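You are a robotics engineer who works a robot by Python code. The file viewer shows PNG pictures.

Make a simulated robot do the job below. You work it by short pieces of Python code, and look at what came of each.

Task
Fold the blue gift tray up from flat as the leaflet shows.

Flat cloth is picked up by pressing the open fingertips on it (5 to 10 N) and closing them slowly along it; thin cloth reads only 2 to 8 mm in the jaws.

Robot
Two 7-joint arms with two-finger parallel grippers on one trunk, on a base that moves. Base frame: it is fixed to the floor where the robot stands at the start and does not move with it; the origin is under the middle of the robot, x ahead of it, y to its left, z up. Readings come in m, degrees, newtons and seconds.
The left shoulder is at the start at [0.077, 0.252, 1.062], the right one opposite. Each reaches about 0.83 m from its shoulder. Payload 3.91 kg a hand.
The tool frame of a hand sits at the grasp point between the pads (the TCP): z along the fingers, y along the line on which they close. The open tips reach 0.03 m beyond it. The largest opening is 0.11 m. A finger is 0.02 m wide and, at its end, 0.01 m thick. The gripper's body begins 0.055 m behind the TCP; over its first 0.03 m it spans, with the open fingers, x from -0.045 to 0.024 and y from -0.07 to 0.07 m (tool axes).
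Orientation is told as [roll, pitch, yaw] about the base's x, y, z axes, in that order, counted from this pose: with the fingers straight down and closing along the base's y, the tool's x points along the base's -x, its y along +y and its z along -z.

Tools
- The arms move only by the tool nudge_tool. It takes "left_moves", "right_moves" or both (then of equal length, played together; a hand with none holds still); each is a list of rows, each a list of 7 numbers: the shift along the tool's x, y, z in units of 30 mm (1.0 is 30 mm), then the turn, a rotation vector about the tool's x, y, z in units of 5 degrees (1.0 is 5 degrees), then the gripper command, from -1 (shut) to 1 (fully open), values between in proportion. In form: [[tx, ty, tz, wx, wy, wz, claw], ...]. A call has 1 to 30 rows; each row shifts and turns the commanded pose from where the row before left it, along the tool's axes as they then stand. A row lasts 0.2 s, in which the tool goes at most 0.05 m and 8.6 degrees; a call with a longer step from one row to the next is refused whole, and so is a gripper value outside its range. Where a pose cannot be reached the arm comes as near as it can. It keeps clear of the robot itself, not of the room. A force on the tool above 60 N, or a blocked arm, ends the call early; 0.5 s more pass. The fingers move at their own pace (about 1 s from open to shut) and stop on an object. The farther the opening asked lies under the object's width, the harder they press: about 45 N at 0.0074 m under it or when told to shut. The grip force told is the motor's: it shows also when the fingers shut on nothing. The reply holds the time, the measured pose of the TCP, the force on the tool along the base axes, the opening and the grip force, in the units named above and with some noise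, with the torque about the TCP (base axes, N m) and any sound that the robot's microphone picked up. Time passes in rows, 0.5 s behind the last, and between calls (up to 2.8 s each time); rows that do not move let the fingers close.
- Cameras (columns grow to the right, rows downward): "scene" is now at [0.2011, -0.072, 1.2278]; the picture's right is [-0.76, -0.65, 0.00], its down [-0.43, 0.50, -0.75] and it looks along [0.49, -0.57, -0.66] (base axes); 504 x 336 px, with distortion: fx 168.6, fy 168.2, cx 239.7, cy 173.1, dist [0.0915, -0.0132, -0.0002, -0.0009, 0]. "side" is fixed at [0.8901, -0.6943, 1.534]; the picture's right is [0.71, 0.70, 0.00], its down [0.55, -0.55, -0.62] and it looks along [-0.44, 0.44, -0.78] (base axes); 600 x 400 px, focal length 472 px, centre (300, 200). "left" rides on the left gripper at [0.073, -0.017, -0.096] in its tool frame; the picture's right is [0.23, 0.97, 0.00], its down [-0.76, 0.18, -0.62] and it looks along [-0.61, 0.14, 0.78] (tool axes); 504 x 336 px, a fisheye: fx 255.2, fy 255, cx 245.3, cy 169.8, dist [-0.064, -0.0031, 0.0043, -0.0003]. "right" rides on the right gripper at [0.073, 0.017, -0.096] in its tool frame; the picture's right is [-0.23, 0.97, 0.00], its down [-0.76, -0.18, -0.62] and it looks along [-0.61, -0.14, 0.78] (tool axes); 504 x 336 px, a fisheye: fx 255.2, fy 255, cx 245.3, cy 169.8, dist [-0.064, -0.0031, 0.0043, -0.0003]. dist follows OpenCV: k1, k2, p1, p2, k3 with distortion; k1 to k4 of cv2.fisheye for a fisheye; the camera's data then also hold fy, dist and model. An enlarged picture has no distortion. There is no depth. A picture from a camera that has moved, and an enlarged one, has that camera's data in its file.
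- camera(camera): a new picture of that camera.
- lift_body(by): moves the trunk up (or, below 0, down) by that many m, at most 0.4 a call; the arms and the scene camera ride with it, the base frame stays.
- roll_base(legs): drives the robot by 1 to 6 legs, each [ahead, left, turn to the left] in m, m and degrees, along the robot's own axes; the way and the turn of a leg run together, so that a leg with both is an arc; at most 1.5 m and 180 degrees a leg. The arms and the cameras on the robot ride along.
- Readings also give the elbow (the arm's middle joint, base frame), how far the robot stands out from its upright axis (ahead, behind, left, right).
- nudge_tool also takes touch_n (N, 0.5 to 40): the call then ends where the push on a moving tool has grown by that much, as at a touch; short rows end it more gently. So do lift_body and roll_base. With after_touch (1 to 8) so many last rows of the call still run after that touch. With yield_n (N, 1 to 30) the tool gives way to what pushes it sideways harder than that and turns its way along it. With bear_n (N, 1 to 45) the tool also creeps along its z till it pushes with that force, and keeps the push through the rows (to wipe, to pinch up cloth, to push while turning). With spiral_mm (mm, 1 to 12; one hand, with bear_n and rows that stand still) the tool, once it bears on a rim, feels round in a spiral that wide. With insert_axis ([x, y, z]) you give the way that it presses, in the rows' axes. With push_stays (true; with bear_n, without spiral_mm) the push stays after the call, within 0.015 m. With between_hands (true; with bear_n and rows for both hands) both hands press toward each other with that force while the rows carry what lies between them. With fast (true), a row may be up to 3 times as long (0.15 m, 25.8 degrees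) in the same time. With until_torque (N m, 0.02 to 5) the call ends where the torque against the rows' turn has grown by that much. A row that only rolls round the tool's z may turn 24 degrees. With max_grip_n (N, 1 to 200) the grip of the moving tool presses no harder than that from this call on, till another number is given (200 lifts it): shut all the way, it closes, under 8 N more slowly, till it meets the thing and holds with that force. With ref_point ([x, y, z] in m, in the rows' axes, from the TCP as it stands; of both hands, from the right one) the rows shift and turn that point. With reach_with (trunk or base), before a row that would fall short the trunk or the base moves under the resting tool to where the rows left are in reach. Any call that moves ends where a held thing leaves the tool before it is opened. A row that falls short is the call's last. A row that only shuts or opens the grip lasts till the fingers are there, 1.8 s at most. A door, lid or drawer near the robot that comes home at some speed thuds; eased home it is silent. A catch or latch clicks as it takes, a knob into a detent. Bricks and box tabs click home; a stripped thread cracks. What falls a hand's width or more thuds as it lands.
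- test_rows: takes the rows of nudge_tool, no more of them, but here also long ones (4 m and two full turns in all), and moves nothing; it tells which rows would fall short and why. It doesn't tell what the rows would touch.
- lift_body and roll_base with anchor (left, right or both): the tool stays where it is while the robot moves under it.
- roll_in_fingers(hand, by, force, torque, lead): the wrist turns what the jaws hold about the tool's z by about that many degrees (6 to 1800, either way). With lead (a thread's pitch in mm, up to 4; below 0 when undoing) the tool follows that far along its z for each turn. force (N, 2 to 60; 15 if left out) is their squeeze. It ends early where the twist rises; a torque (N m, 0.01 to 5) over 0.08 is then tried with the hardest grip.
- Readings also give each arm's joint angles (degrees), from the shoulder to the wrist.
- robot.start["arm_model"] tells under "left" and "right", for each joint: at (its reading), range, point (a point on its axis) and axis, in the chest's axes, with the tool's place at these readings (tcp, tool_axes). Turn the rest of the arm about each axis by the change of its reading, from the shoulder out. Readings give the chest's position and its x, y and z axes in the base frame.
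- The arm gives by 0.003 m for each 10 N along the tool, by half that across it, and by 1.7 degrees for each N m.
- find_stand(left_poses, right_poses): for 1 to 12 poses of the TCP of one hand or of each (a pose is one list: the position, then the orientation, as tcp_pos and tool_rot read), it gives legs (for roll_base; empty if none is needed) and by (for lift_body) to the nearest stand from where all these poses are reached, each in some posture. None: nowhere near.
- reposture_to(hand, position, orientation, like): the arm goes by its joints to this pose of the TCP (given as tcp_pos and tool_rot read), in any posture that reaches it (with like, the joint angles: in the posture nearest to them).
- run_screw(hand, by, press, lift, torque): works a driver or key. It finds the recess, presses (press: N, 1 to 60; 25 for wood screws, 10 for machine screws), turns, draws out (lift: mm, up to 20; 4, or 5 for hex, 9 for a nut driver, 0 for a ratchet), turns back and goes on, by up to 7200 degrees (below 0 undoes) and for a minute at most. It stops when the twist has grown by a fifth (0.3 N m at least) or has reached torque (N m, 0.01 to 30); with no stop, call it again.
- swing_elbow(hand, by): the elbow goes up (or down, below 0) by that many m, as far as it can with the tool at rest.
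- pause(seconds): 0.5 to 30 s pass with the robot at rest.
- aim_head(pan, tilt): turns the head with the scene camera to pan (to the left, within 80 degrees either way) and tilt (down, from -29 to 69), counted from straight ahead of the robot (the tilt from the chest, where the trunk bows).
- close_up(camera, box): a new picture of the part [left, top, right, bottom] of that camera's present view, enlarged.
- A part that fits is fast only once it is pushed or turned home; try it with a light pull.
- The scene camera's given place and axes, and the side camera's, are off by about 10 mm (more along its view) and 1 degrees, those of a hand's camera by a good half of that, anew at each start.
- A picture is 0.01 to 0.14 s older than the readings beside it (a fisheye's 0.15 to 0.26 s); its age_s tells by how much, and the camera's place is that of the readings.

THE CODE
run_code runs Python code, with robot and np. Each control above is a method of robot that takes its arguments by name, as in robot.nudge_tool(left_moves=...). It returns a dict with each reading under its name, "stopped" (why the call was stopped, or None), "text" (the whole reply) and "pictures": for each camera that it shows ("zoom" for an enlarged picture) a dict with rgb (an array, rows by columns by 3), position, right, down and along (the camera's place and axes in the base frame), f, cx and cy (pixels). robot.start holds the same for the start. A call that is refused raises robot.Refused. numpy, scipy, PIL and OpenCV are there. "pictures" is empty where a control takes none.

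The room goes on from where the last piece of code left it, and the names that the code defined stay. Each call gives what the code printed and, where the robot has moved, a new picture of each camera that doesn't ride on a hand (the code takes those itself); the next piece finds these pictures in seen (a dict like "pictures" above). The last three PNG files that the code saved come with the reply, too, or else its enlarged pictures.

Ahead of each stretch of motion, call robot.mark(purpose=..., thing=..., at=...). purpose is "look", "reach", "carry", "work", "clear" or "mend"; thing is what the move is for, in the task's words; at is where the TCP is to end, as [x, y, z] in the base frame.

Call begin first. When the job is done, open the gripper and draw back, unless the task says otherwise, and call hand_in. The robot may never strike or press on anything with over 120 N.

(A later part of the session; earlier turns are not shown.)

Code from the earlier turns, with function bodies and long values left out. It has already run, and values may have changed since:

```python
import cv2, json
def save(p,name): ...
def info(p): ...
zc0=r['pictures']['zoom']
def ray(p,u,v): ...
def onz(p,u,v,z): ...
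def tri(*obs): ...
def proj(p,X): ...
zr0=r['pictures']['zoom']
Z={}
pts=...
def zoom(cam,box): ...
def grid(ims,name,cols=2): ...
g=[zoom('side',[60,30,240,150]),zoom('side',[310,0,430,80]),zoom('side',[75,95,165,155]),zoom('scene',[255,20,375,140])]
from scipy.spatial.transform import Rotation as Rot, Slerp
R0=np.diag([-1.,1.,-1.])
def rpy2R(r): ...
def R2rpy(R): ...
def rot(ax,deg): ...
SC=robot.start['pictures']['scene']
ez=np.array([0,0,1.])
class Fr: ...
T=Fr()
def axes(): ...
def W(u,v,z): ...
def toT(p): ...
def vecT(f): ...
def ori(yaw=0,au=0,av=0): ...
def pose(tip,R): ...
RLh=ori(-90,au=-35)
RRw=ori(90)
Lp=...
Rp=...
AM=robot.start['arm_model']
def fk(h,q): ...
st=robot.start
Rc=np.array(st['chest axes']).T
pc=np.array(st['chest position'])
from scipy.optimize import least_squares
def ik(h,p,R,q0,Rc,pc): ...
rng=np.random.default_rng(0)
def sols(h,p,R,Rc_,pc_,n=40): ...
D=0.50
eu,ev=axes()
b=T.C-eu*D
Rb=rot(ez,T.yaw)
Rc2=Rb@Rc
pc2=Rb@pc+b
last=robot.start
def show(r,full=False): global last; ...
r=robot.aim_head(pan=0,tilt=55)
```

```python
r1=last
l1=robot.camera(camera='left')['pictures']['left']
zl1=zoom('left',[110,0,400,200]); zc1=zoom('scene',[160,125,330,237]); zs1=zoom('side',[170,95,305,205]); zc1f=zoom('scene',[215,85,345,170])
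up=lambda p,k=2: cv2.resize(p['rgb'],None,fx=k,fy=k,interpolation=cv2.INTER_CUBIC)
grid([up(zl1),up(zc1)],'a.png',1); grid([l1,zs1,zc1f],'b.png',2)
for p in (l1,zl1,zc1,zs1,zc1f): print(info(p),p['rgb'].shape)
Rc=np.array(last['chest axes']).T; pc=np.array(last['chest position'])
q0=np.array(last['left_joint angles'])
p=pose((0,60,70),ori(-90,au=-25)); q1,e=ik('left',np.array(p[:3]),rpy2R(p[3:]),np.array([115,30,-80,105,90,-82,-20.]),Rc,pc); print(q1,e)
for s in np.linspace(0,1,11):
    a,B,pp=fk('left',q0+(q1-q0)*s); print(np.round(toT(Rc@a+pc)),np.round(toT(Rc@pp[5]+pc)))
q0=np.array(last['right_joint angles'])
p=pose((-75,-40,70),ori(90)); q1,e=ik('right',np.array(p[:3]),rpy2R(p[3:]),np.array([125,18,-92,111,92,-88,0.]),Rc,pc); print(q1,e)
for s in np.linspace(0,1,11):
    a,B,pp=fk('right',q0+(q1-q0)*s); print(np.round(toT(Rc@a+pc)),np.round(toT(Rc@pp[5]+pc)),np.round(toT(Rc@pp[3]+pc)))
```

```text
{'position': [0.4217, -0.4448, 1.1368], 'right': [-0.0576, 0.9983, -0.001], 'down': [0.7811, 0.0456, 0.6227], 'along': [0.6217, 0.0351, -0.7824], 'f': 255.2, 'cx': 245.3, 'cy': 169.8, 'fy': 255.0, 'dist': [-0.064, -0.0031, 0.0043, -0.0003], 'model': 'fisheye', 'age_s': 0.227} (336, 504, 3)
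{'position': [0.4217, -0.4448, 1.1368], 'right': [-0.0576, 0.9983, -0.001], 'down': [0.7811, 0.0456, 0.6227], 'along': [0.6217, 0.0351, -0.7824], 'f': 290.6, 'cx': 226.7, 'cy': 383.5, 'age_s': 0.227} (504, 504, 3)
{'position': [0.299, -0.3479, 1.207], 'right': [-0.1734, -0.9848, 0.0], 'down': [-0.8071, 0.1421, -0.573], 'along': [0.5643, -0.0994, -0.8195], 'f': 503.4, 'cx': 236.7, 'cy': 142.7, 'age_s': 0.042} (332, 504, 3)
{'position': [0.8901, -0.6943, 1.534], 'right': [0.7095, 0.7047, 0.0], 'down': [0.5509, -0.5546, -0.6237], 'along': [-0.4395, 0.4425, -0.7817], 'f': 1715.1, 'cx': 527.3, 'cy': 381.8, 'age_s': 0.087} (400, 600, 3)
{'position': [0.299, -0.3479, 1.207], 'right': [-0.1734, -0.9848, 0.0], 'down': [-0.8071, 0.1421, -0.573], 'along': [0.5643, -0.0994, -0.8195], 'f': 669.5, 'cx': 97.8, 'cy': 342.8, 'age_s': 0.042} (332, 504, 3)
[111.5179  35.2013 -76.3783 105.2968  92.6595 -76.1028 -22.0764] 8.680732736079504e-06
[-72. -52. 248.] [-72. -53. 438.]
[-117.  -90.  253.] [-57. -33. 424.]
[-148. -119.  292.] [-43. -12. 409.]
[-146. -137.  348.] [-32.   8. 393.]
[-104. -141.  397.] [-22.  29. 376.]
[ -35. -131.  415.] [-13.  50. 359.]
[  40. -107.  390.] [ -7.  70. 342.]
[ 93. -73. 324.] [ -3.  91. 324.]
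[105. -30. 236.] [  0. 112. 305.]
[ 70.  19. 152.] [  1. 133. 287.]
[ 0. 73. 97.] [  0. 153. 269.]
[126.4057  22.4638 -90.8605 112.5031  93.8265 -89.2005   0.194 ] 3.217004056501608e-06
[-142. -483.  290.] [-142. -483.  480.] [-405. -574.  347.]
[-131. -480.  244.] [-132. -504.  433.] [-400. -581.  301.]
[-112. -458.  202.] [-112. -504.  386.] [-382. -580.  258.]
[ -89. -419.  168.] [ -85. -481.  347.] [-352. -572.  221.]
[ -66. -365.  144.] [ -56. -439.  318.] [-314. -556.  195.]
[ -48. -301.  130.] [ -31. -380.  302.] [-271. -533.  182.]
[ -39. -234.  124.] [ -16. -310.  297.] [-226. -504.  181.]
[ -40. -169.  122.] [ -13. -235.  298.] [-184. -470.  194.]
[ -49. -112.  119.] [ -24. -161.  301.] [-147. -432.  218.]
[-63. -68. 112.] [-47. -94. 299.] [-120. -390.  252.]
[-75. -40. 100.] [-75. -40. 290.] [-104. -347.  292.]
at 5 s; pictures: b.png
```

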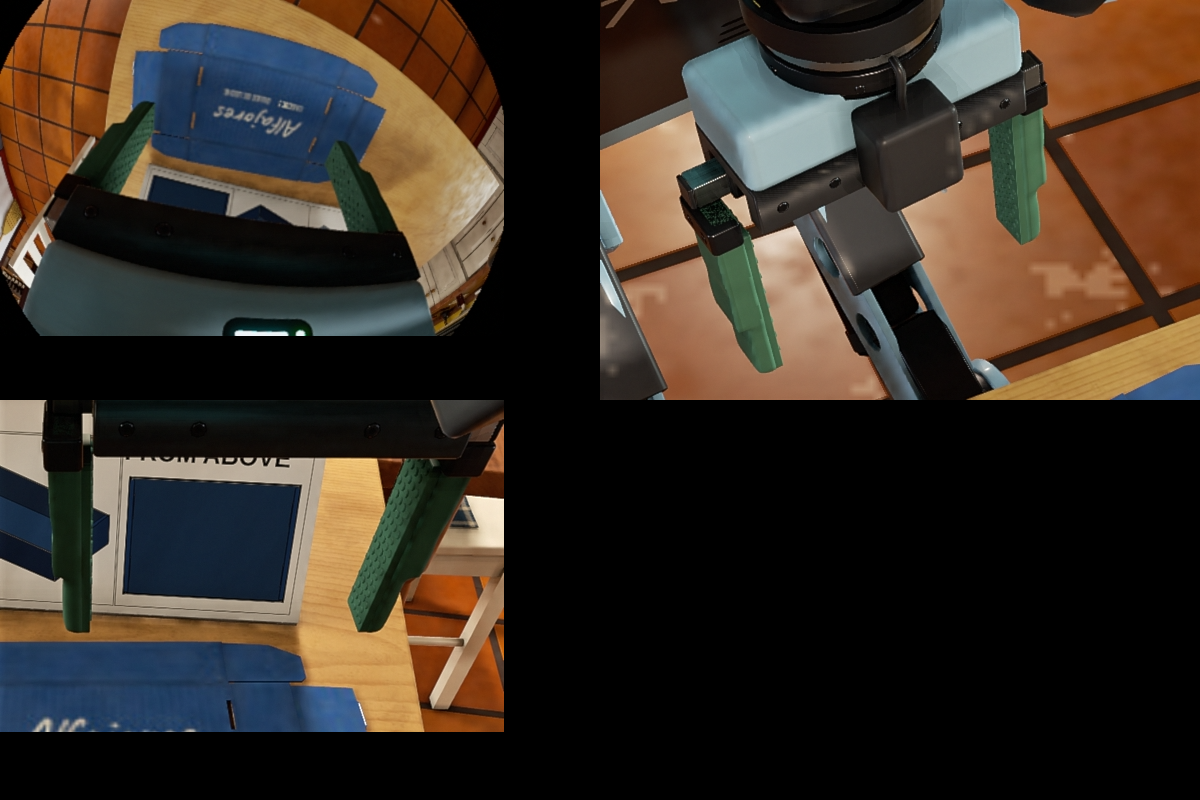

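View /workdir/runs/start0/a.png

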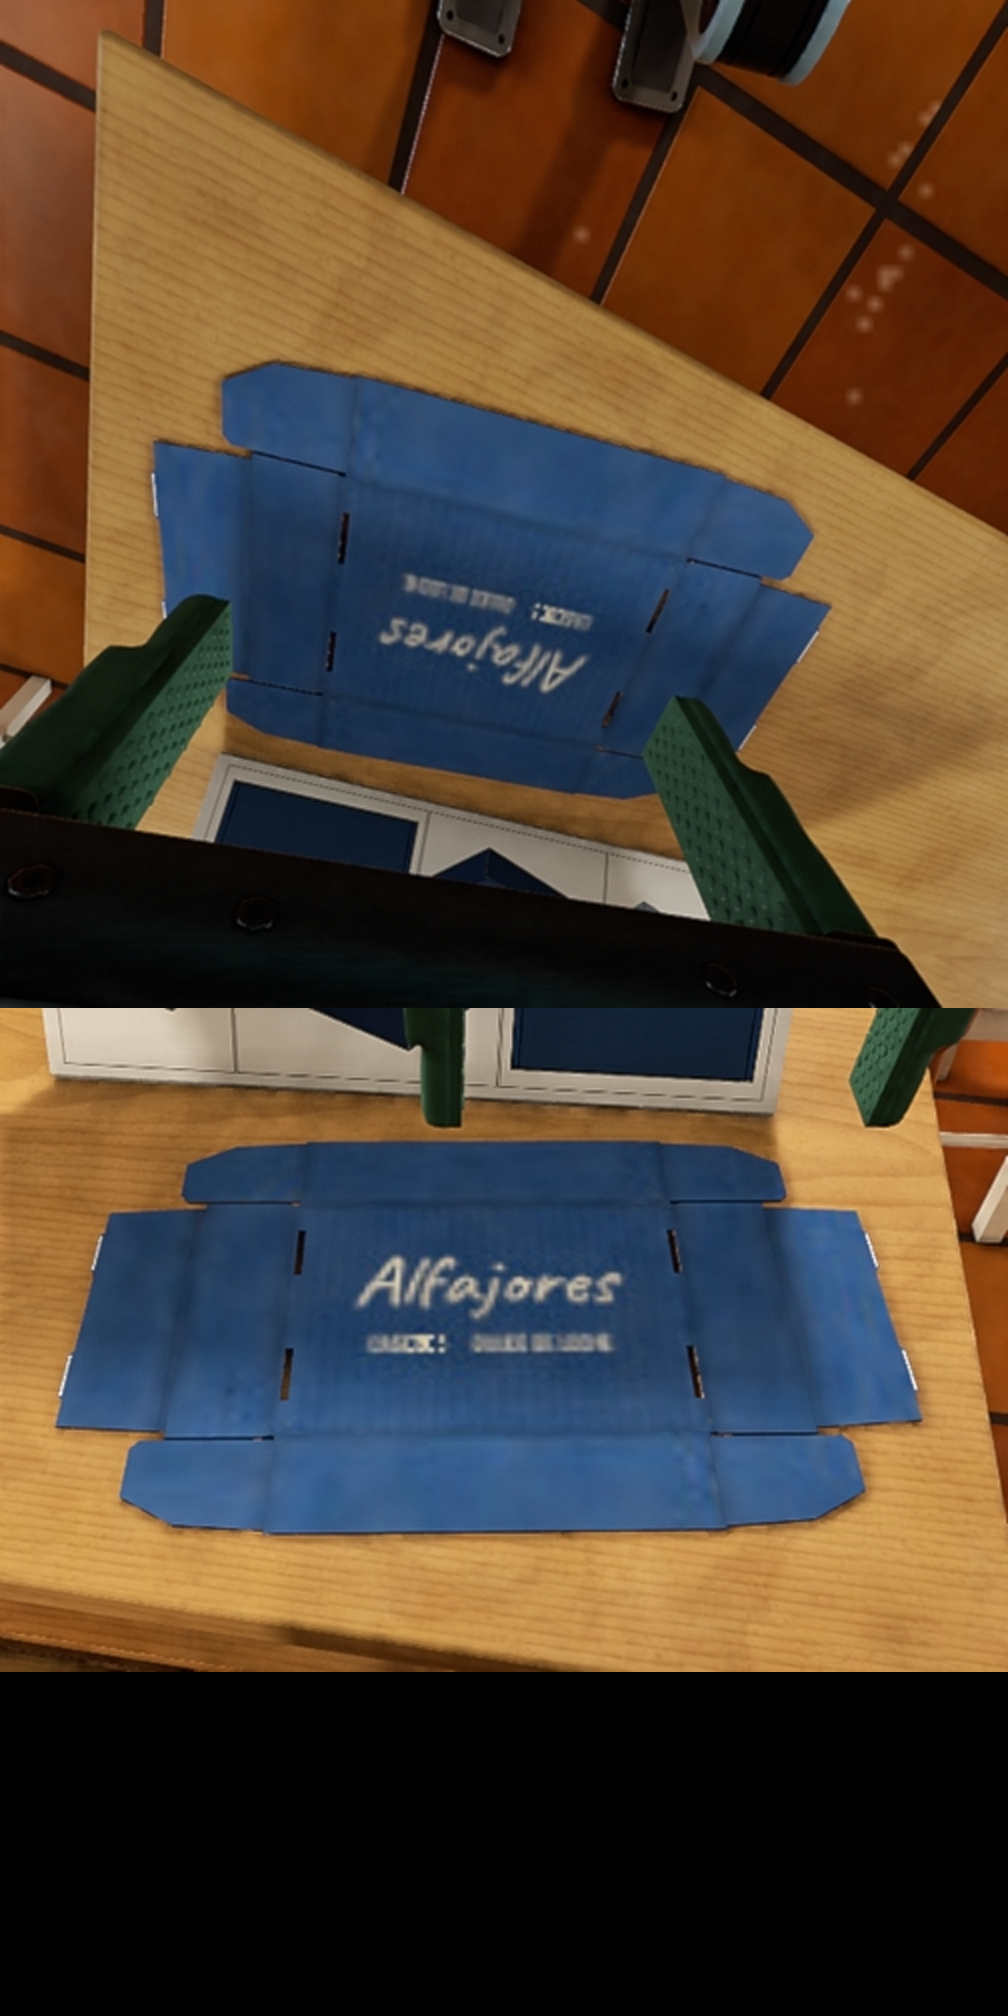

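```python
M={}
for e,sv in (('L',1),('R',-1)):
    for n,su in (('n',-1),('f',1)):
        M['flap'+e+n]=(64*su,199.9*sv); M['base'+e+n]=(70.3*su,100.3*sv); M['wall'+e+n]=(116.1*su,99.7*sv); M['ear'+e+n+'2']=(98.6*su,164.7*sv)
OB=[]  # (camera, picture, model point name or world point, u, v)
for n,(k,u,v) in pts.items():
    if n in M: OB.append(('side',Z[k],n,u,v))
for n,(u,v) in dict(flapRn=(155,440),flapLn=(831,605),wallRn=(355,376),wallLn=(727,476),baseRn=(345,474),baseLn=(687,560),baseRf=(323,694),baseLf=(598,747),earRn2=(222,379),earLn2=(813,537)).items(): OB.append(('left',zl1,n,u/2,v/2))
for n,(u,v) in dict(flapLf=(109,1213),flapLn=(56,1426),flapRf=(857,1211),flapRn=(922,1419),wallLn=(265,1532),wallRn=(727,1529),wallLf=(307,1143),wallRf=(661,1142),baseLn=(273,1438),baseRn=(712,1433),baseLf=(300,1203),baseRf=(669,1201)).items(): OB.append(('scene',zc1,n,u/2,(v-1008)/2))
for n,(u,v) in dict(flapLn=(105,306),flapLf=(40,214),flapRn=(465,107),flapRf=(385,56)).items(): OB.append(('scene',zc0,n,u,v))
for n,(u,v) in dict(flapRn=(62,445),flapRf=(100,638),flapLn=(895,398),wallRn=(266,331),baseRn=(267,423),baseRf=(273,640),baseLf=(625,622),earRn2=(124,377),earLn2=(846,330)).items(): OB.append(('right',zr0,n,u/2,v/2))
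def toolpt(r,h,x,y,z): return np.array(r[h+'_tcp_pos'])+rpy2R(r[h+'_tool_rot'])@np.array([x,y,z])/1000
for cam,p,xy,u,v in [('left',zl1,(9.5,-55),115.5,300),('left',zl1,(9.5,55),338,348),('left',zl1,(-9.5,55),321.5,375),
   ('scene',zc1,(9.5,55),231.5,58),('scene',zc1,(9.5,-55),434.5,59),('scene',zc1,(-9.5,-55),424.5,36.5),
   ('side',zs1,(-9.5,-55),183,367),('side',zs1,(-9.5,55),425,243),('side',zs1,(9.5,55),398,219)]:
    OB.append((cam,p,toolpt(r1,'left',*xy,30),u,v))
OB.append(('right',zr0,toolpt(robot.start,'right',9.5,55,30),296,151)); OB.append(('right',zr0,toolpt(robot.start,'right',-9.5,55,30),296,207))
OB.append(('side',g[0],toolpt(robot.start,'right',-9.5,-55,30),201,387)); OB.append(('side',g[0],toolpt(robot.start,'right',-9.5,55,30),415,264)); OB.append(('side',g[1],toolpt(robot.start,'left',-9.5,55,30),400,197))
CAMS=['side','scene','left','right']; CAL={c:np.zeros(6) for c in CAMS}
def cal(p,cam,x=None):
    x=CAL[cam] if x is None else x
    B=np.array([p['right'],p['down'],p['along']]).T
    B2=B@Rot.from_rotvec(np.radians(x[3:])).as_matrix()
    q=dict(p); q['position']=np.array(p['position'])+B@x[:3]/1000; q['right'],q['down'],q['along']=B2.T; return q
def resid(x):
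    C_=x[:3]; a=np.radians(x[3]); s=x[4]; out=[]
    eu=np.array([np.cos(a),np.sin(a),0]); ev=np.array([-np.sin(a),np.cos(a),0])
    for cam,p,n,u,v in OB:
        i=CAMS.index(cam); q=cal(p,cam,x[5+6*i:11+6*i])
        X=C_+s*(eu*M[n][0]+ev*M[n][1])/1000 if isinstance(n,str) else n
        d=(X-q['position'])@q['along']
        out+=list((proj(q,X)[0]+0.0-[u,v])*d/p['f']*1000/0.8)
    for i,c in enumerate(CAMS):
        k=1 if i<2 else 0.6
        out+=list(x[5+6*i:8+6*i]/(7*k))+list(x[8+6*i:11+6*i]/(0.7*k))
    return np.array(out)
s=least_squares(resid,np.r_[T.C,T.yaw,1,np.zeros(24)],x_scale=np.r_[.001,.001,.001,.1,.001,np.ones(24)])
print(s.x[:5],np.sqrt(np.diag(np.linalg.inv(s.jac.T@s.jac)))[:5]); print(s.x[5:].reshape(4,6)); print(np.round(s.fun[:-24]*0.8,1))
for i,c in enumerate(CAMS): CAL[c]=s.x[5+6*i:11+6*i]
T.C=s.x[:3].copy(); T.yaw=s.x[3]
for uv in [(775,1113),(50,1078)]: print('leaflet foot',toT(onz(cal(zc1,'scene'),uv[0]/2,(uv[1]-1008)/2,T.C[2])))
```

```text
[ 0.5783 -0.4133  0.8003 -9.8204  0.9872] [0.0005 0.0004 0.001  0.116  0.0026]
[[-4.3563  3.1027 -3.257  -0.1763 -0.1651 -0.2868]
 [-2.0314 -0.3735  2.4246  1.0676  1.1701  0.1244]
 [ 0.6162  1.2674 -2.5745  0.3279 -0.1863 -0.0139]
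 [-2.2021  3.1326  2.6924  0.1241  0.6076  0.4916]]
[ 0.2  0.  -0.   0.1  0.2  0.3  0.2 -0.3  0.3  0.1 -0.   0.   0.7 -0.3
 -0.1 -0.3  0.2  0.5  0.1 -0.3 -0.4  0.2 -0.4  0.2 -0.   0.3 -0.4  0.5
 -0.  -0.3 -0.8 -0.1  0.1  0.6  1.  -0.5 -0.5 -0.3  0.2  0.1  0.2 -0.5
 -0.6 -0.2 -0.4  0.3 -0.1  0.9  0.6 -0.4  0.7 -0.2 -0.2  0.1 -0.3 -0.1
  0.2  0.5 -0.5  0.2 -0.1 -0.4  0.3 -0.6 -0.8 -0.3  0.1 -0.5 -0.1  0.3
 -0.3  0.2  1.2  0.8  0.5  0.5 -0.4 -0.1  1.7  0.2 -1.4 -0.4  0.2  0.4
  0.3  0.8  0.5 -0.1 -0.9  0.3 -0.5 -0.3  0.2 -0.9 -0.8 -0.9  0.5 -0.4
  0.9  1.4  0.9  0.1 -0.6 -0.4 -0.1  0.6  0.4  0.5 -1.   0.   0.  -0.6
  1.8 -1.3 -0.9  1.3  0.2  0.   0.  -0.3 -0.4 -0.  -0.  -1.  -2.5  0.6
  0.9 -0.4]
leaflet foot [ 137.3369 -168.0603    0.    ]
leaflet foot [166.5904 252.3284   0.    ]
at 5 s; pictures: none, as the robot has not moved
```

```python
SCL=0.9872
def fl(x): return [float(v) for v in x]
RH=ori(-90,au=-25)
p=pose((0,45,55),RH)
robot.mark(purpose='reach',thing='floor of the blue gift tray',at=fl(pose((0,45,4),RH)[:3]))
r=robot.reposture_to(hand='left',position=fl(p[:3]),orientation=fl(p[3:]),like=[112,34,-78,107,92,-78,-22]); show(r)
```

```text
t=10.6 stop=None
 l tip [-0.5 45.6 54.5] rpy [-0.2, -25.2, -99.7] F [ 0.4 -0.4  0.7] M [-0.01  0.02  0.02] open 0.1099 g 0.2 q [110, 31, -76, 102, 90, -76, -20]
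 r tip [-150.5 -470.6  251.9] rpy [0.0, 0.0, -10.0] F [ 0.  -0.2  0.3] M [-0.01 -0.    0.01] open 0.11 g 0.1 q [42, 101, 20, 109, 112, -114, 25]
at 11 s; pictures: scene, side
```

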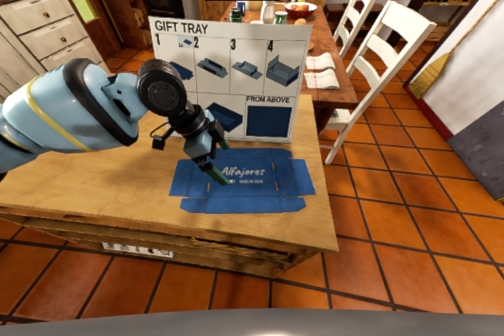

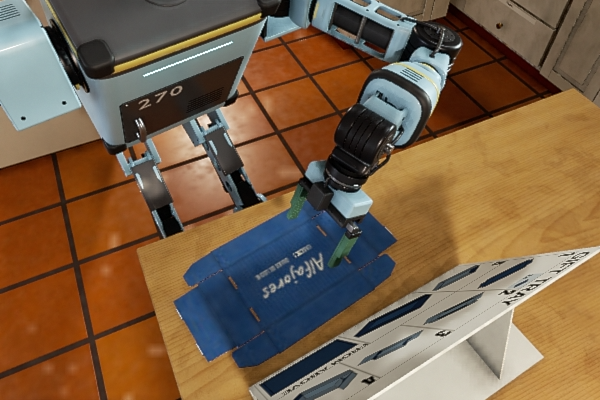

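```python
RN=ori(90,av=-2)
p=pose((-82,-30,55),RN)
robot.mark(purpose='reach',thing='near long wall of the blue gift tray',at=fl(pose((-80,-30,1),RN)[:3]))
r=robot.reposture_to(hand='right',position=fl(p[:3]),orientation=fl(p[3:]),like=[124,24,-88,112,92,-90,0]); show(r)
hl=robot.camera(camera='left')['pictures']['left']; hr=robot.camera(camera='right')['pictures']['right']
grid([up(hl),up(hr)],'h.png',1)
```

```text
t=14.8 stop=None
 l tip [-0.5 45.4 54.1] rpy [-0.2, -25.2, -99.8] F [-0.4 -0.8  0.7] M [-0.01 -0.01  0.  ] open 0.1099 g 0.1 q [109, 30, -75, 102, 90, -77, -20]
 r tip [-81.9 -30.   54.8] rpy [-2.2, 0.0, 80.0] F [ 0.4 -0.2 -0.3] M [ 0.01  0.01 -0.01] open 0.11 g 0.0 q [124, 23, -90, 115, 90, -90, 2]
at 15 s; pictures: scene, side, h.png
```

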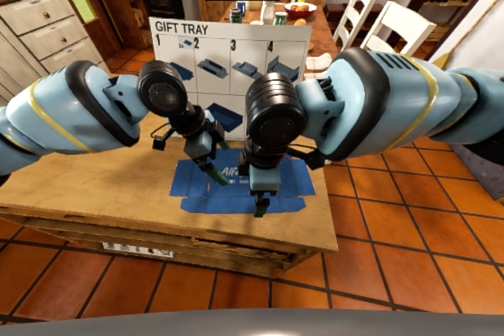

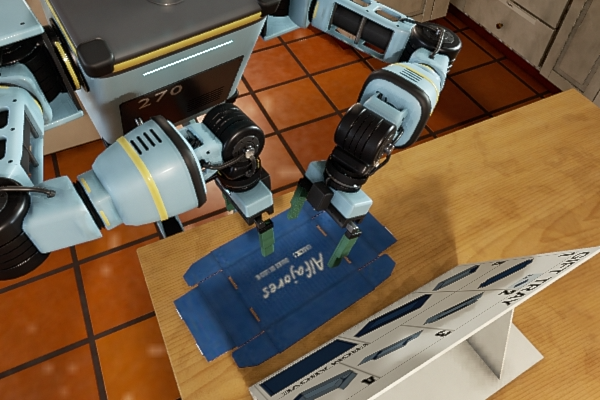

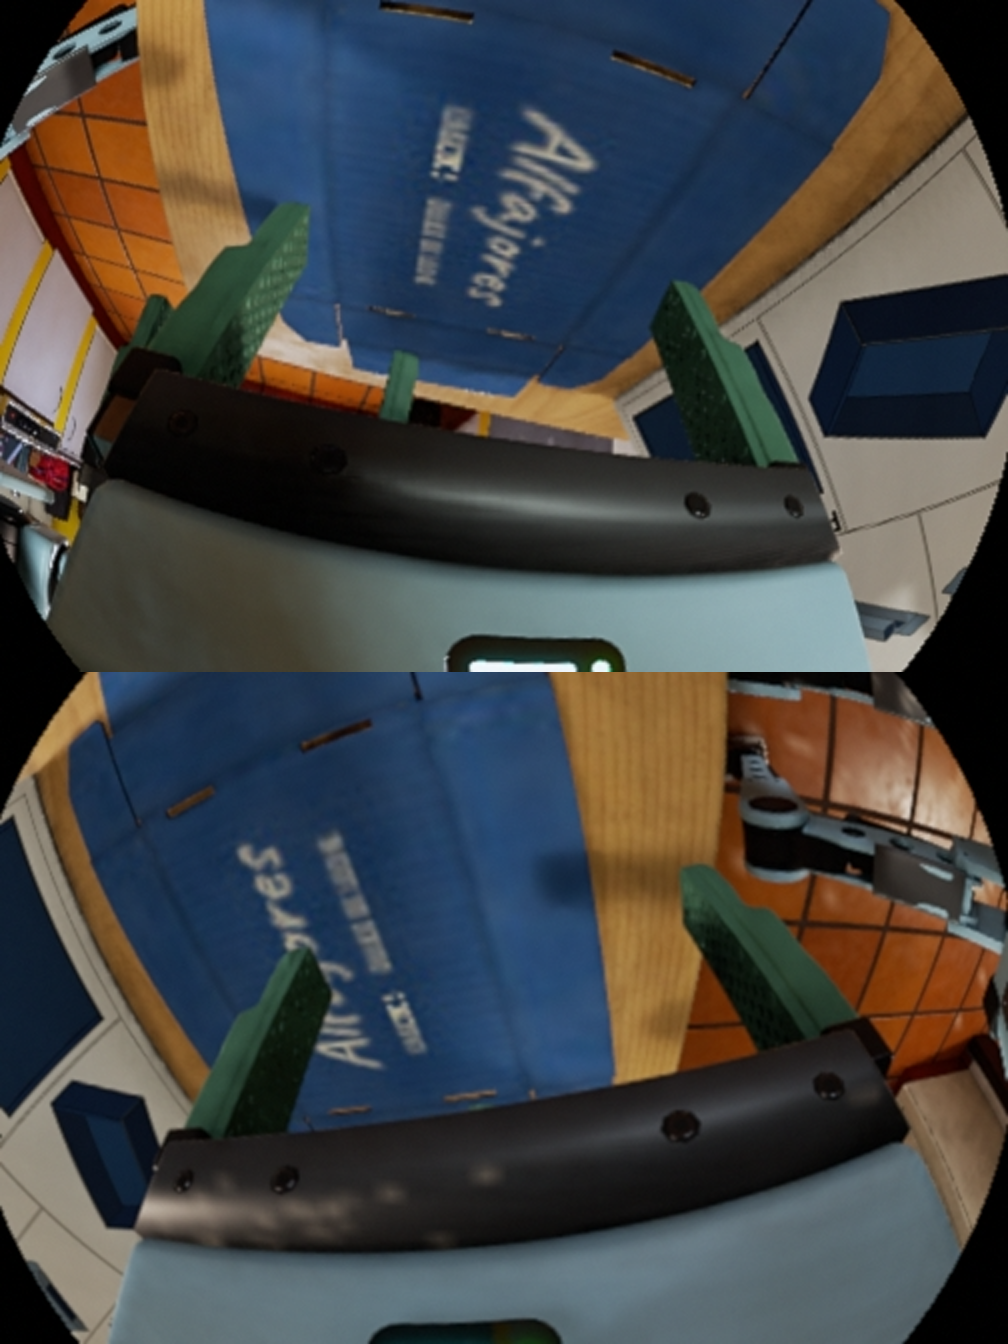

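```python
from scipy.interpolate import PchipInterpolator
def state(h,r=None):
    r=r or last; R=rpy2R(r[h+'_tool_rot']); return toT(np.array(r[h+'_tcp_pos'])+0.03*R[:,2]),R,r[h+'_opening']*1000
GR={'left':110.,'right':110.}
def claw(o): return float(np.clip(-1+2*o/110,-1,1))
def mkrows(h,seq,start=None):
    "seq: list of (tip in tray mm, R, opening mm), one per row"
    t0,Rp,_=start or state(h); pp=W(*t0)-0.03*Rp[:,2]; rows=[]
    for t,R,o in seq:
        p=W(*t)-0.03*R[:,2]
        d=Rp.T@(p-pp)/0.03; w=np.degrees(Rot.from_matrix(Rp.T@R).as_rotvec())/5
        rows.append(fl(d)+fl(w)+[claw(o)]); pp,Rp=p,R
    return rows
def path(h,way,start=None,ease=True):
    "way: list of (rows to get there, tip, R or None, opening or None); smooth through the points"
    t0,R,_=start or state(h); ts=[0];Pp=[np.array(t0,float)];Rs=[R];os_=[GR[h]]
    for n,t,Rw,o in way:
        ts.append(ts[-1]+n);Pp.append(np.array(t,float) if t is not None else Pp[-1]);Rs.append(Rw if Rw is not None else Rs[-1]);os_.append(o if o is not None else os_[-1])
    rv=np.array([Rot.from_matrix(Q@R.T).as_rotvec() for Q in Rs]); Y=np.c_[np.array(Pp),rv]
    if ease: f=PchipInterpolator([-1]+ts+[ts[-1]+1],np.vstack([Y[0],Y,Y[-1]]))
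    else: f=lambda k: np.array([np.interp(k,ts,Y[:,j]) for j in range(6)])
    return [(f(k)[:3],Rot.from_rotvec(f(k)[3:]).as_matrix()@R,float(np.interp(k,ts,os_))) for k in range(1,ts[-1]+1)]
def go(L=None,R=None,test=False,quiet=False,**kw):
    a={}
    if L is not None: a['left_moves']=mkrows('left',L)
    if R is not None: a['right_moves']=mkrows('right',R)
    if test: print(robot.test_rows(**a)['text']); return
    r=robot.nudge_tool(**a,**kw)
    if L is not None: GR['left']=L[-1][2]
    if R is not None: GR['right']=R[-1][2]
    global last
    if quiet: last=r
    else: show(r)
    return r
def overlay(p,cam,polys,k=2):
    im=up(p,k).copy(); q=cal(p,cam)
    for poly in polys:
        poly=np.array(poly,float); X=[]
        for a,b in zip(poly[:-1],poly[1:]): X+=[W(*(a+(b-a)*s)) for s in np.linspace(0,1,12)]
        X=np.array(X); X=X[(X-q['position'])@q['along']>0.01]
        if len(X)<2: continue
        uv=proj(q,X)*k
        cv2.polylines(im,[np.round(uv*8).astype(np.int32)],False,(255,60,60),1,cv2.LINE_AA,3)
    return im
BU,BV,HW,FV,FU=69.4,99.0,114.6,197.3,63.2
rect=lambda a,b,z=0:[(-a,-b,z),(a,-b,z),(a,b,z),(-a,b,z),(-a,-b,z)]
flat=[rect(BU,BV),rect(HW,BV),rect(FU,FV)]
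grid([overlay(hl,'left',flat),overlay(hr,'right',flat)],'h.png',1)
```

```text
at 15 s; pictures: h.png
```

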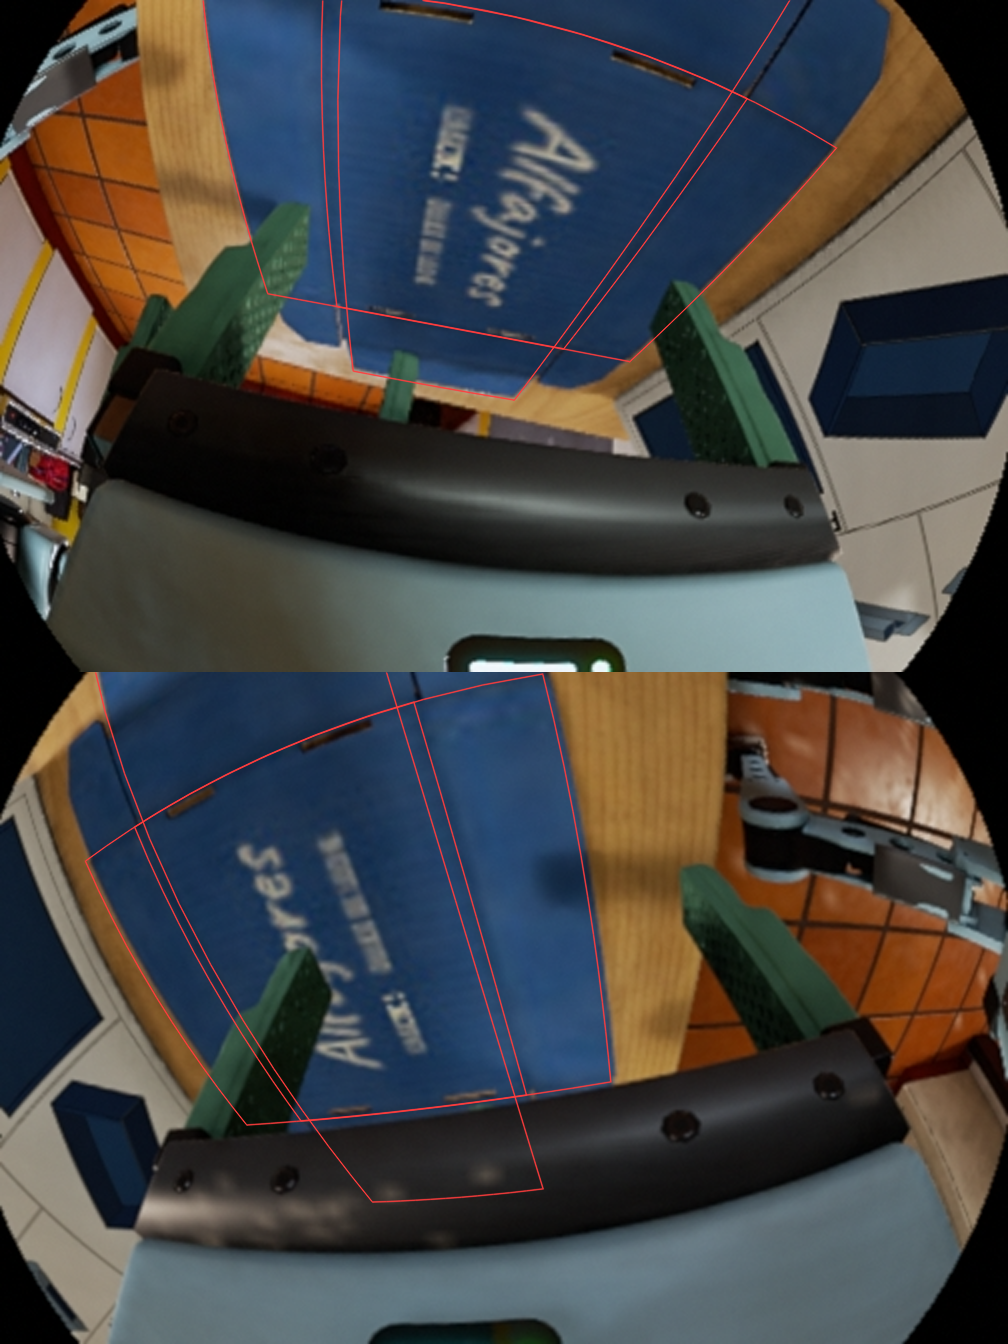

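```python
robot.mark(purpose='reach',thing='floor and near long wall of the blue gift tray',at=fl(pose((0,45,4),RH)[:3]))
r=go(L=path('left',[(6,(0,45,9),RH,30)]),R=path('right',[(6,(-79.5,-30,7),RN,80)]))
robot.mark(purpose='work',thing='hold down the floor of the blue gift tray',at=fl(pose((0,45,4),RH)[:3]))
def hold(h,n=16,rows=6):
    R=state(h)[1]; ax=fl(R.T@np.array([0,0,-1.]))
    r=robot.nudge_tool(**{h+'_moves':[[0,0,0,0,0,0,claw(GR[h])]]*rows},bear_n=n,push_stays=True,insert_axis=ax); show(r); return r
try: r=hold('left')
except robot.Refused as e: print('refused',e)
```

```text
t=16.3 stop=None
 l tip [ 1.5 45.2  8.9] rpy [0.1, -24.8, -99.8] F [ 0.3 -0.2 -0.2] M [ 0.02 -0.01 -0.02] open 0.0303 g 0.0 q [105, 30, -77, 101, 85, -73, -22]
 r tip [-79.8 -31.    8.7] rpy [-1.7, 0.1, 80.6] F [ 0.2  0.5 -0.5] M [0.02 0.01 0.  ] open 0.08 g 0.0 q [120, 23, -94, 114, 85, -86, 0]
  | left joints allow a turn about the tool's z of: [150.0, -190.0]
  | right joints allow a turn about the tool's z of: [170.0, -170.0]
t=17.7 stop=None
 l tip [ 1.  45.   5.6] rpy [0.2, -25.1, -99.9] F [-1.1  1.4 15.9] M [-0.03  0.17  0.  ] open 0.0303 g 0.0 q [104, 30, -77, 101, 85, -73, -23]
 r tip [-79.8 -30.7   9.2] rpy [-1.7, 0.1, 80.6] F [ 0.3  0.1 -0.4] M [-0.01  0.04 -0.01] open 0.08 g 0.1 q [120, 23, -94, 114, 85, -86, 0]
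  | left joints allow a turn about the tool's z of: [150.0, -190.0]
at 18 s; pictures: scene, side
```

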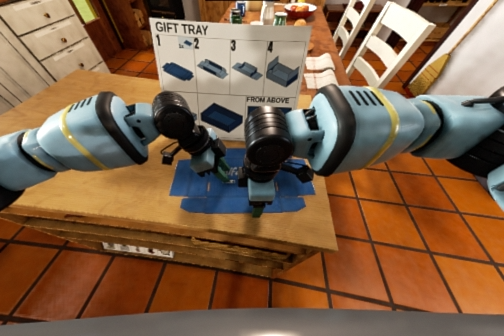

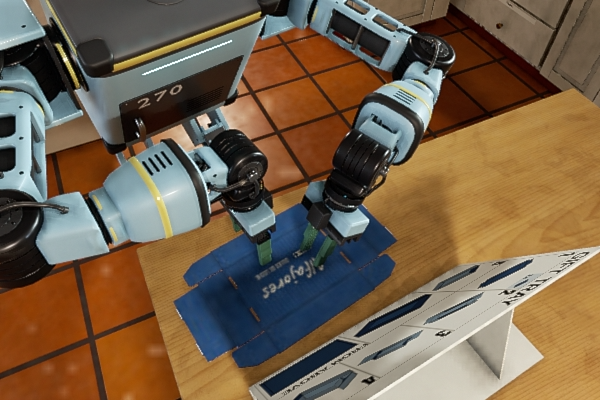

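```python
robot.mark(purpose='reach',thing='edge of the near long wall',at=fl(pose((-73.5,-30.7,1.5),RN)[:3]))
t0,Rr,_=state('right')
r=go(R=path('right',[(3,(t0[0],t0[1],3.5),Rr@np.eye(3),None),(4,None,None,None)]),bear_n=2.5,push_stays=True)
def look(cam,box=None,k=2):
    p=zoom(cam,box) if box else robot.camera(camera=cam)['pictures'][cam]
    return p
a=look('right',[290,60,410,180]); grid([a],'h.png',1)
```

```text
t=19.3 stop=None
 l tip [ 1.  45.   5.6] rpy [0.3, -25.1, -100.0] F [-0.7  1.8 16.4] M [ 0.01  0.16 -0.03] open 0.0303 g 0.0 q [104, 30, -77, 101, 85, -73, -23]
 r tip [-80.6 -30.8   0.4] rpy [-1.5, 0.0, 80.6] F [ 0.2 -1.2  4.1] M [-0.02  0.21  0.03] open 0.0801 g 0.4 q [119, 23, -95, 113, 84, -86, 0]
  | right joints allow a turn about the tool's z of: [170.0, -170.0]
at 19 s; pictures: scene, side, h.png
```

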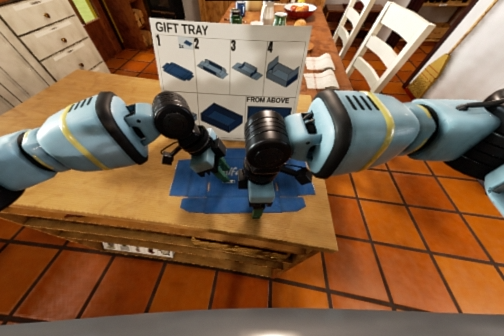

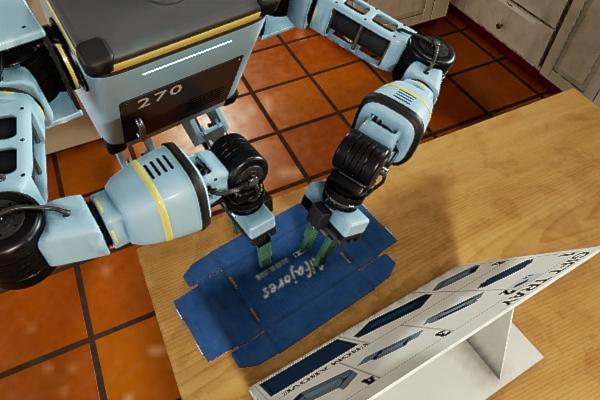

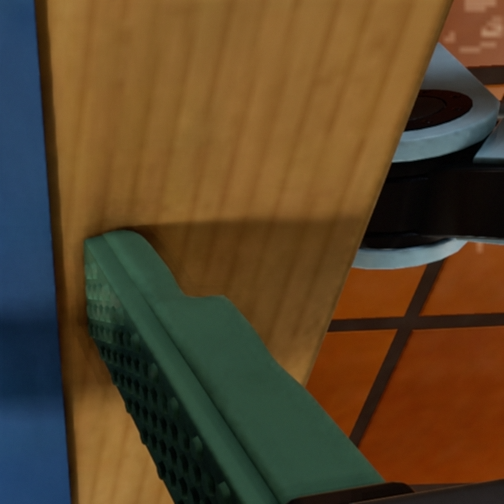

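```python
def pz(p,cam,u,v,z): return toT(onz(cal(p,cam),u,v,T.C[2]+z/1000))
print(pz(a,'right',84,241,-0.7),pz(a,'right',88,316,-0.7),pz(a,'right',51,241,1.0),pz(a,'right',58,330,1.0),pz(a,'right',36,5,1.0))
t0,Rr,_=state('right')
r=go(R=path('right',[(4,(t0[0]+7.0,t0[1],t0[2]),None,None),(2,None,None,None)]),bear_n=2.5,push_stays=True)
a=look('right',[290,60,410,180]); grid([a],'h.png',1)
```

```text
[-123.0008  -41.5333   -0.7   ] [-123.1425  -25.8312   -0.7   ] [-116.8885  -43.6066    1.    ] [-116.9843  -24.9782    1.    ] [-117.2108  -81.0054    1.    ]
t=20.9 stop=None
 l tip [ 1.  45.   5.6] rpy [0.3, -25.1, -100.0] F [-0.9  3.3 16.7] M [0.01 0.14 0.02] open 0.0303 g 0.0 q [104, 30, -77, 101, 85, -73, -23]
 r tip [-74.4 -29.6   1.8] rpy [-1.3, 0.0, 80.7] F [-3.4 -1.5  1.9] M [0.01 0.19 0.03] open 0.0805 g 1.6 q [119, 23, -95, 112, 84, -86, -1]
  | right joints allow a turn about the tool's z of: [170.0, -170.0]
at 21 s; pictures: scene, side, h.png
```

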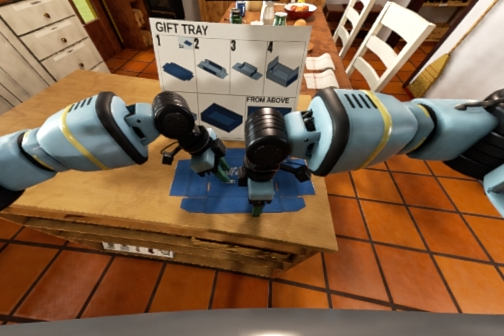

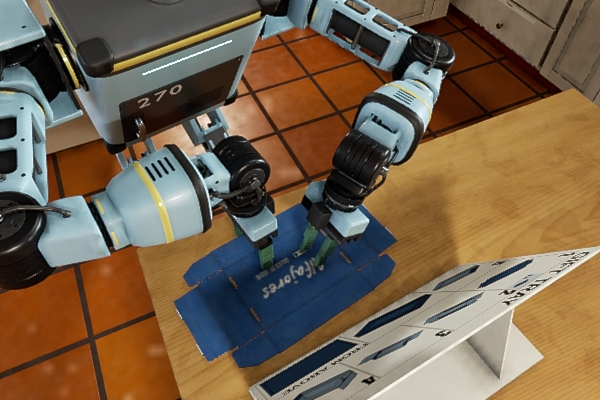

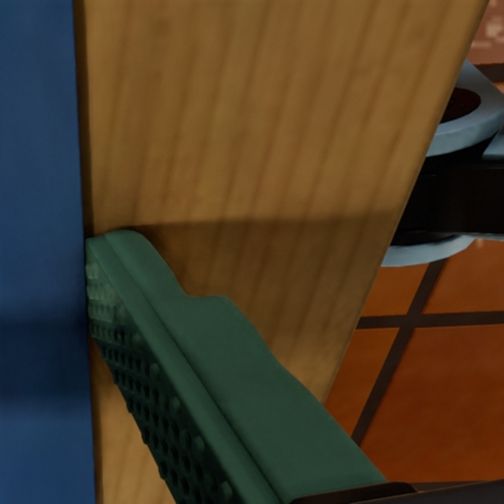

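```python
def zat(cam,tip,half):
    "enlarged picture around a tray point"
    p=robot.camera(camera=cam)['pictures'][cam]; u,v=proj(cal(p,cam),W(*tip))[0]; H,Wd=p['rgb'].shape[:2]
    ar=1.0 if cam in('left','right') else 1.5
    u=np.clip(u,half*ar,Wd-half*ar); v=np.clip(v,half,H-half)
    return zoom(cam,[int(u-half*ar),int(v-half),int(u+half*ar),int(v+half)])
hl=robot.camera(camera='left')['pictures']['left']
a=zat('left',(-115,-30,5),40); b=zat('scene',(-115,-30,5),25); c=zat('right',(-115,-30,0),35)
grid([hl,a,b,c],'h.png',2)
print(last['right_tcp_pos'],last['chest position'])
```

```text
[0.4993, -0.4297, 0.8321] [0.1411, -0.321, 1.0757]
at 21 s; pictures: h.png
```

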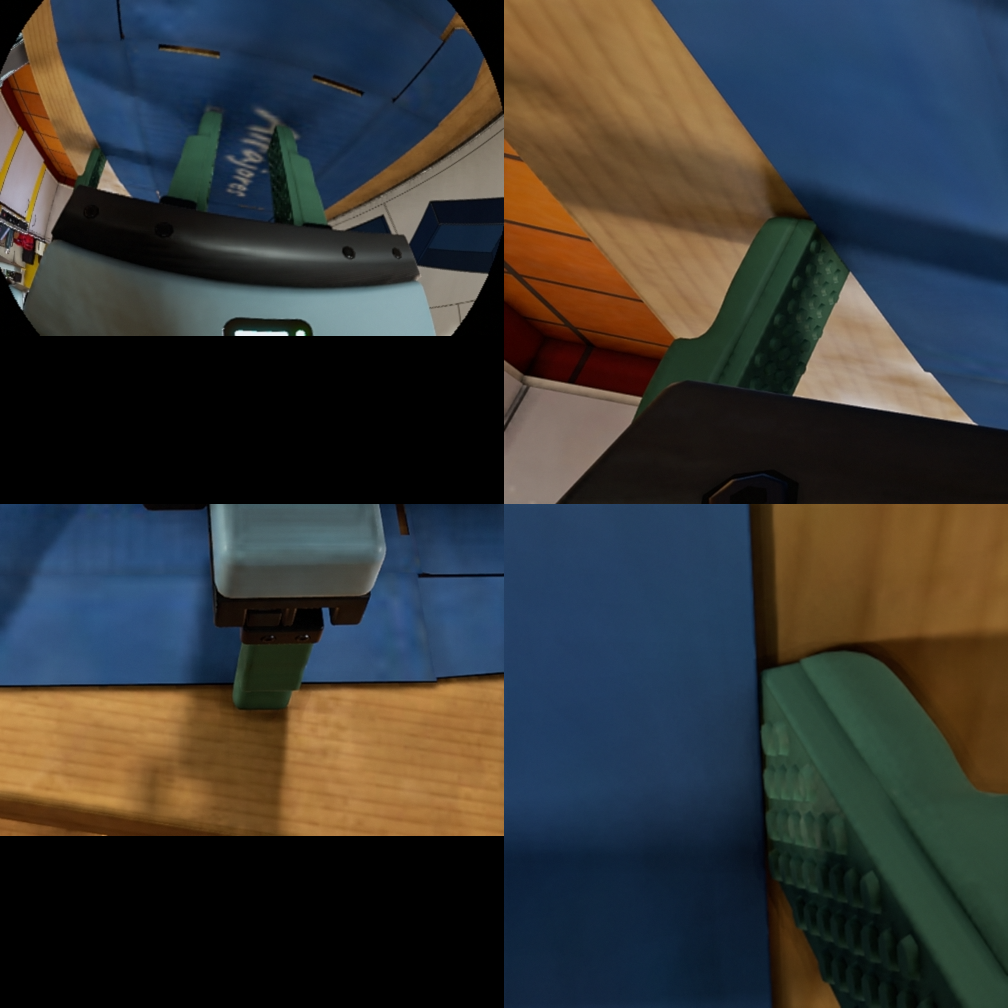

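```python
t0,Rr,_=state('right'); tN0=t0.copy()
eu,ev=axes()
robot.mark(purpose='work',thing='fold up the near long wall',at=fl(pose((-62,-30,32),RN)[:3]))
rr=45.3
seq=[(t0+[0.7,0,-0.6],Rr,80),(t0+[1.2,0,-0.6],Rr,80),(t0+[1.2,0,-0.6],Rr,80)]
for th in (2,6,11,17,23,29,34):
    a=np.radians(th); seq.append((t0+[1.2+rr*(1-np.cos(a)),0,-0.6+rr*np.sin(a)],Rr,80))
r=go(R=seq,bear_n=5,insert_axis=fl(Rr.T@eu),push_stays=True)
hl=robot.camera(camera='left')['pictures']['left']; hr=robot.camera(camera='right')['pictures']['right']
a=zat('left',(-107,-30,20),40); c=zat('right',(-107,-30,25),50)
grid([hl,hr,a,c],'h.png',2)
```

```text
t=23.4 stop=None
 l tip [ 1.4 45.   5.6] rpy [0.2, -25.2, -99.8] F [-1.5  2.2 15.7] M [-0.01  0.12  0.05] open 0.0302 g 0.1 q [104, 30, -77, 101, 85, -73, -22]
 r tip [-60.4 -29.9  24.1] rpy [-1.7, 0.0, 80.7] F [0.1 0.1 0.3] M [-0.   -0.03  0.  ] open 0.0797 g 0.0 q [121, 23, -92, 110, 87, -88, -3]
  | right joints allow a turn about the tool's z of: [170.0, -170.0]
at 23 s; pictures: scene, side, h.png
```

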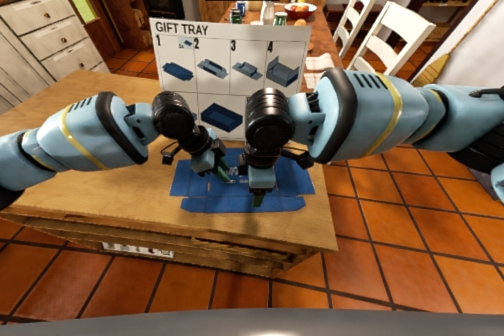

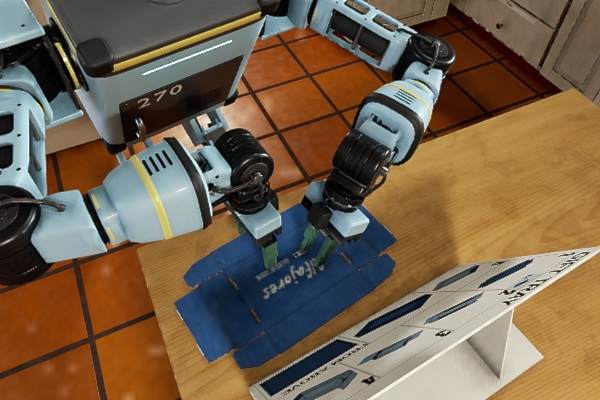

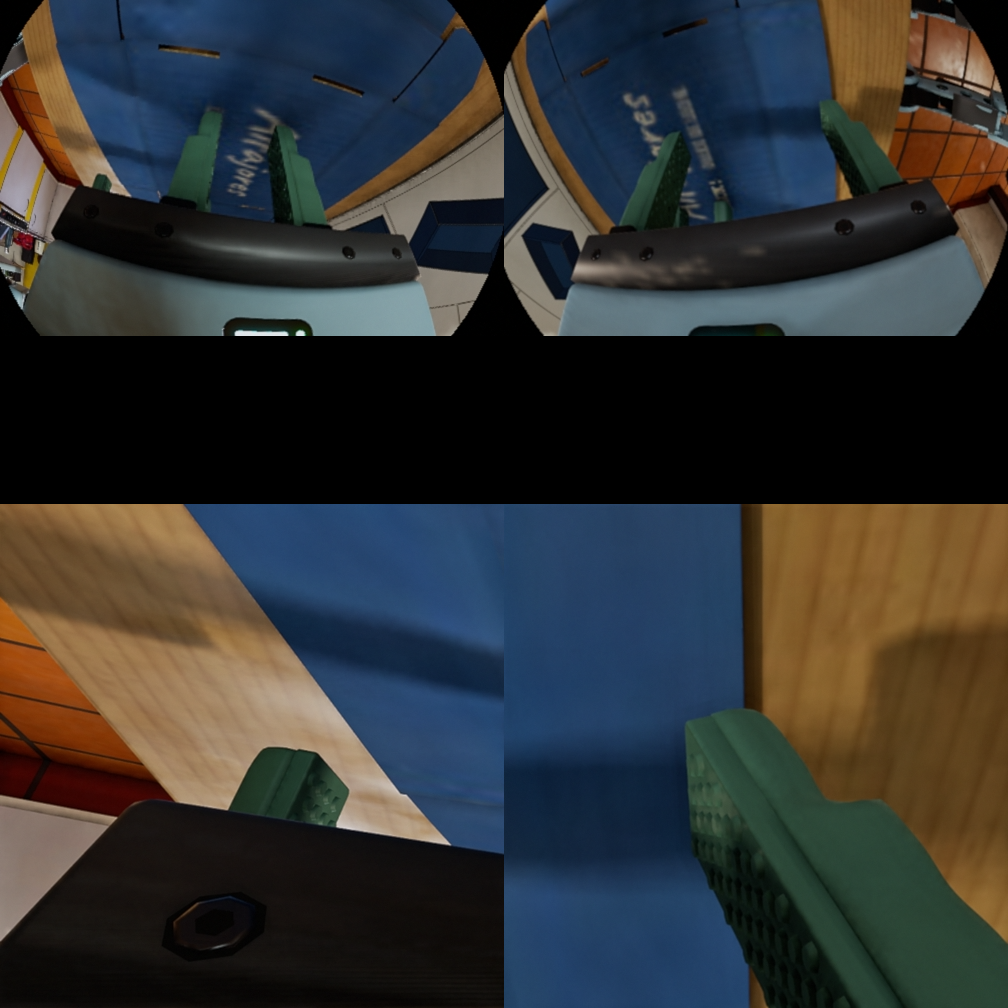

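```python
za=zoom('side',[165,230,285,310]); zc=zoom('side',[290,185,410,265])
d=np.abs(za['rgb'].astype(int)-Z['a']['rgb'].astype(int)).clip(0,85).astype(np.uint8)*3
b=zat('scene',(-115,60,0),20); b2=zat('scene',(-115,-130,0),20)
grid([za,d,b,b2],'h.png',2)
```

```text
at 23 s; pictures: h.png
```

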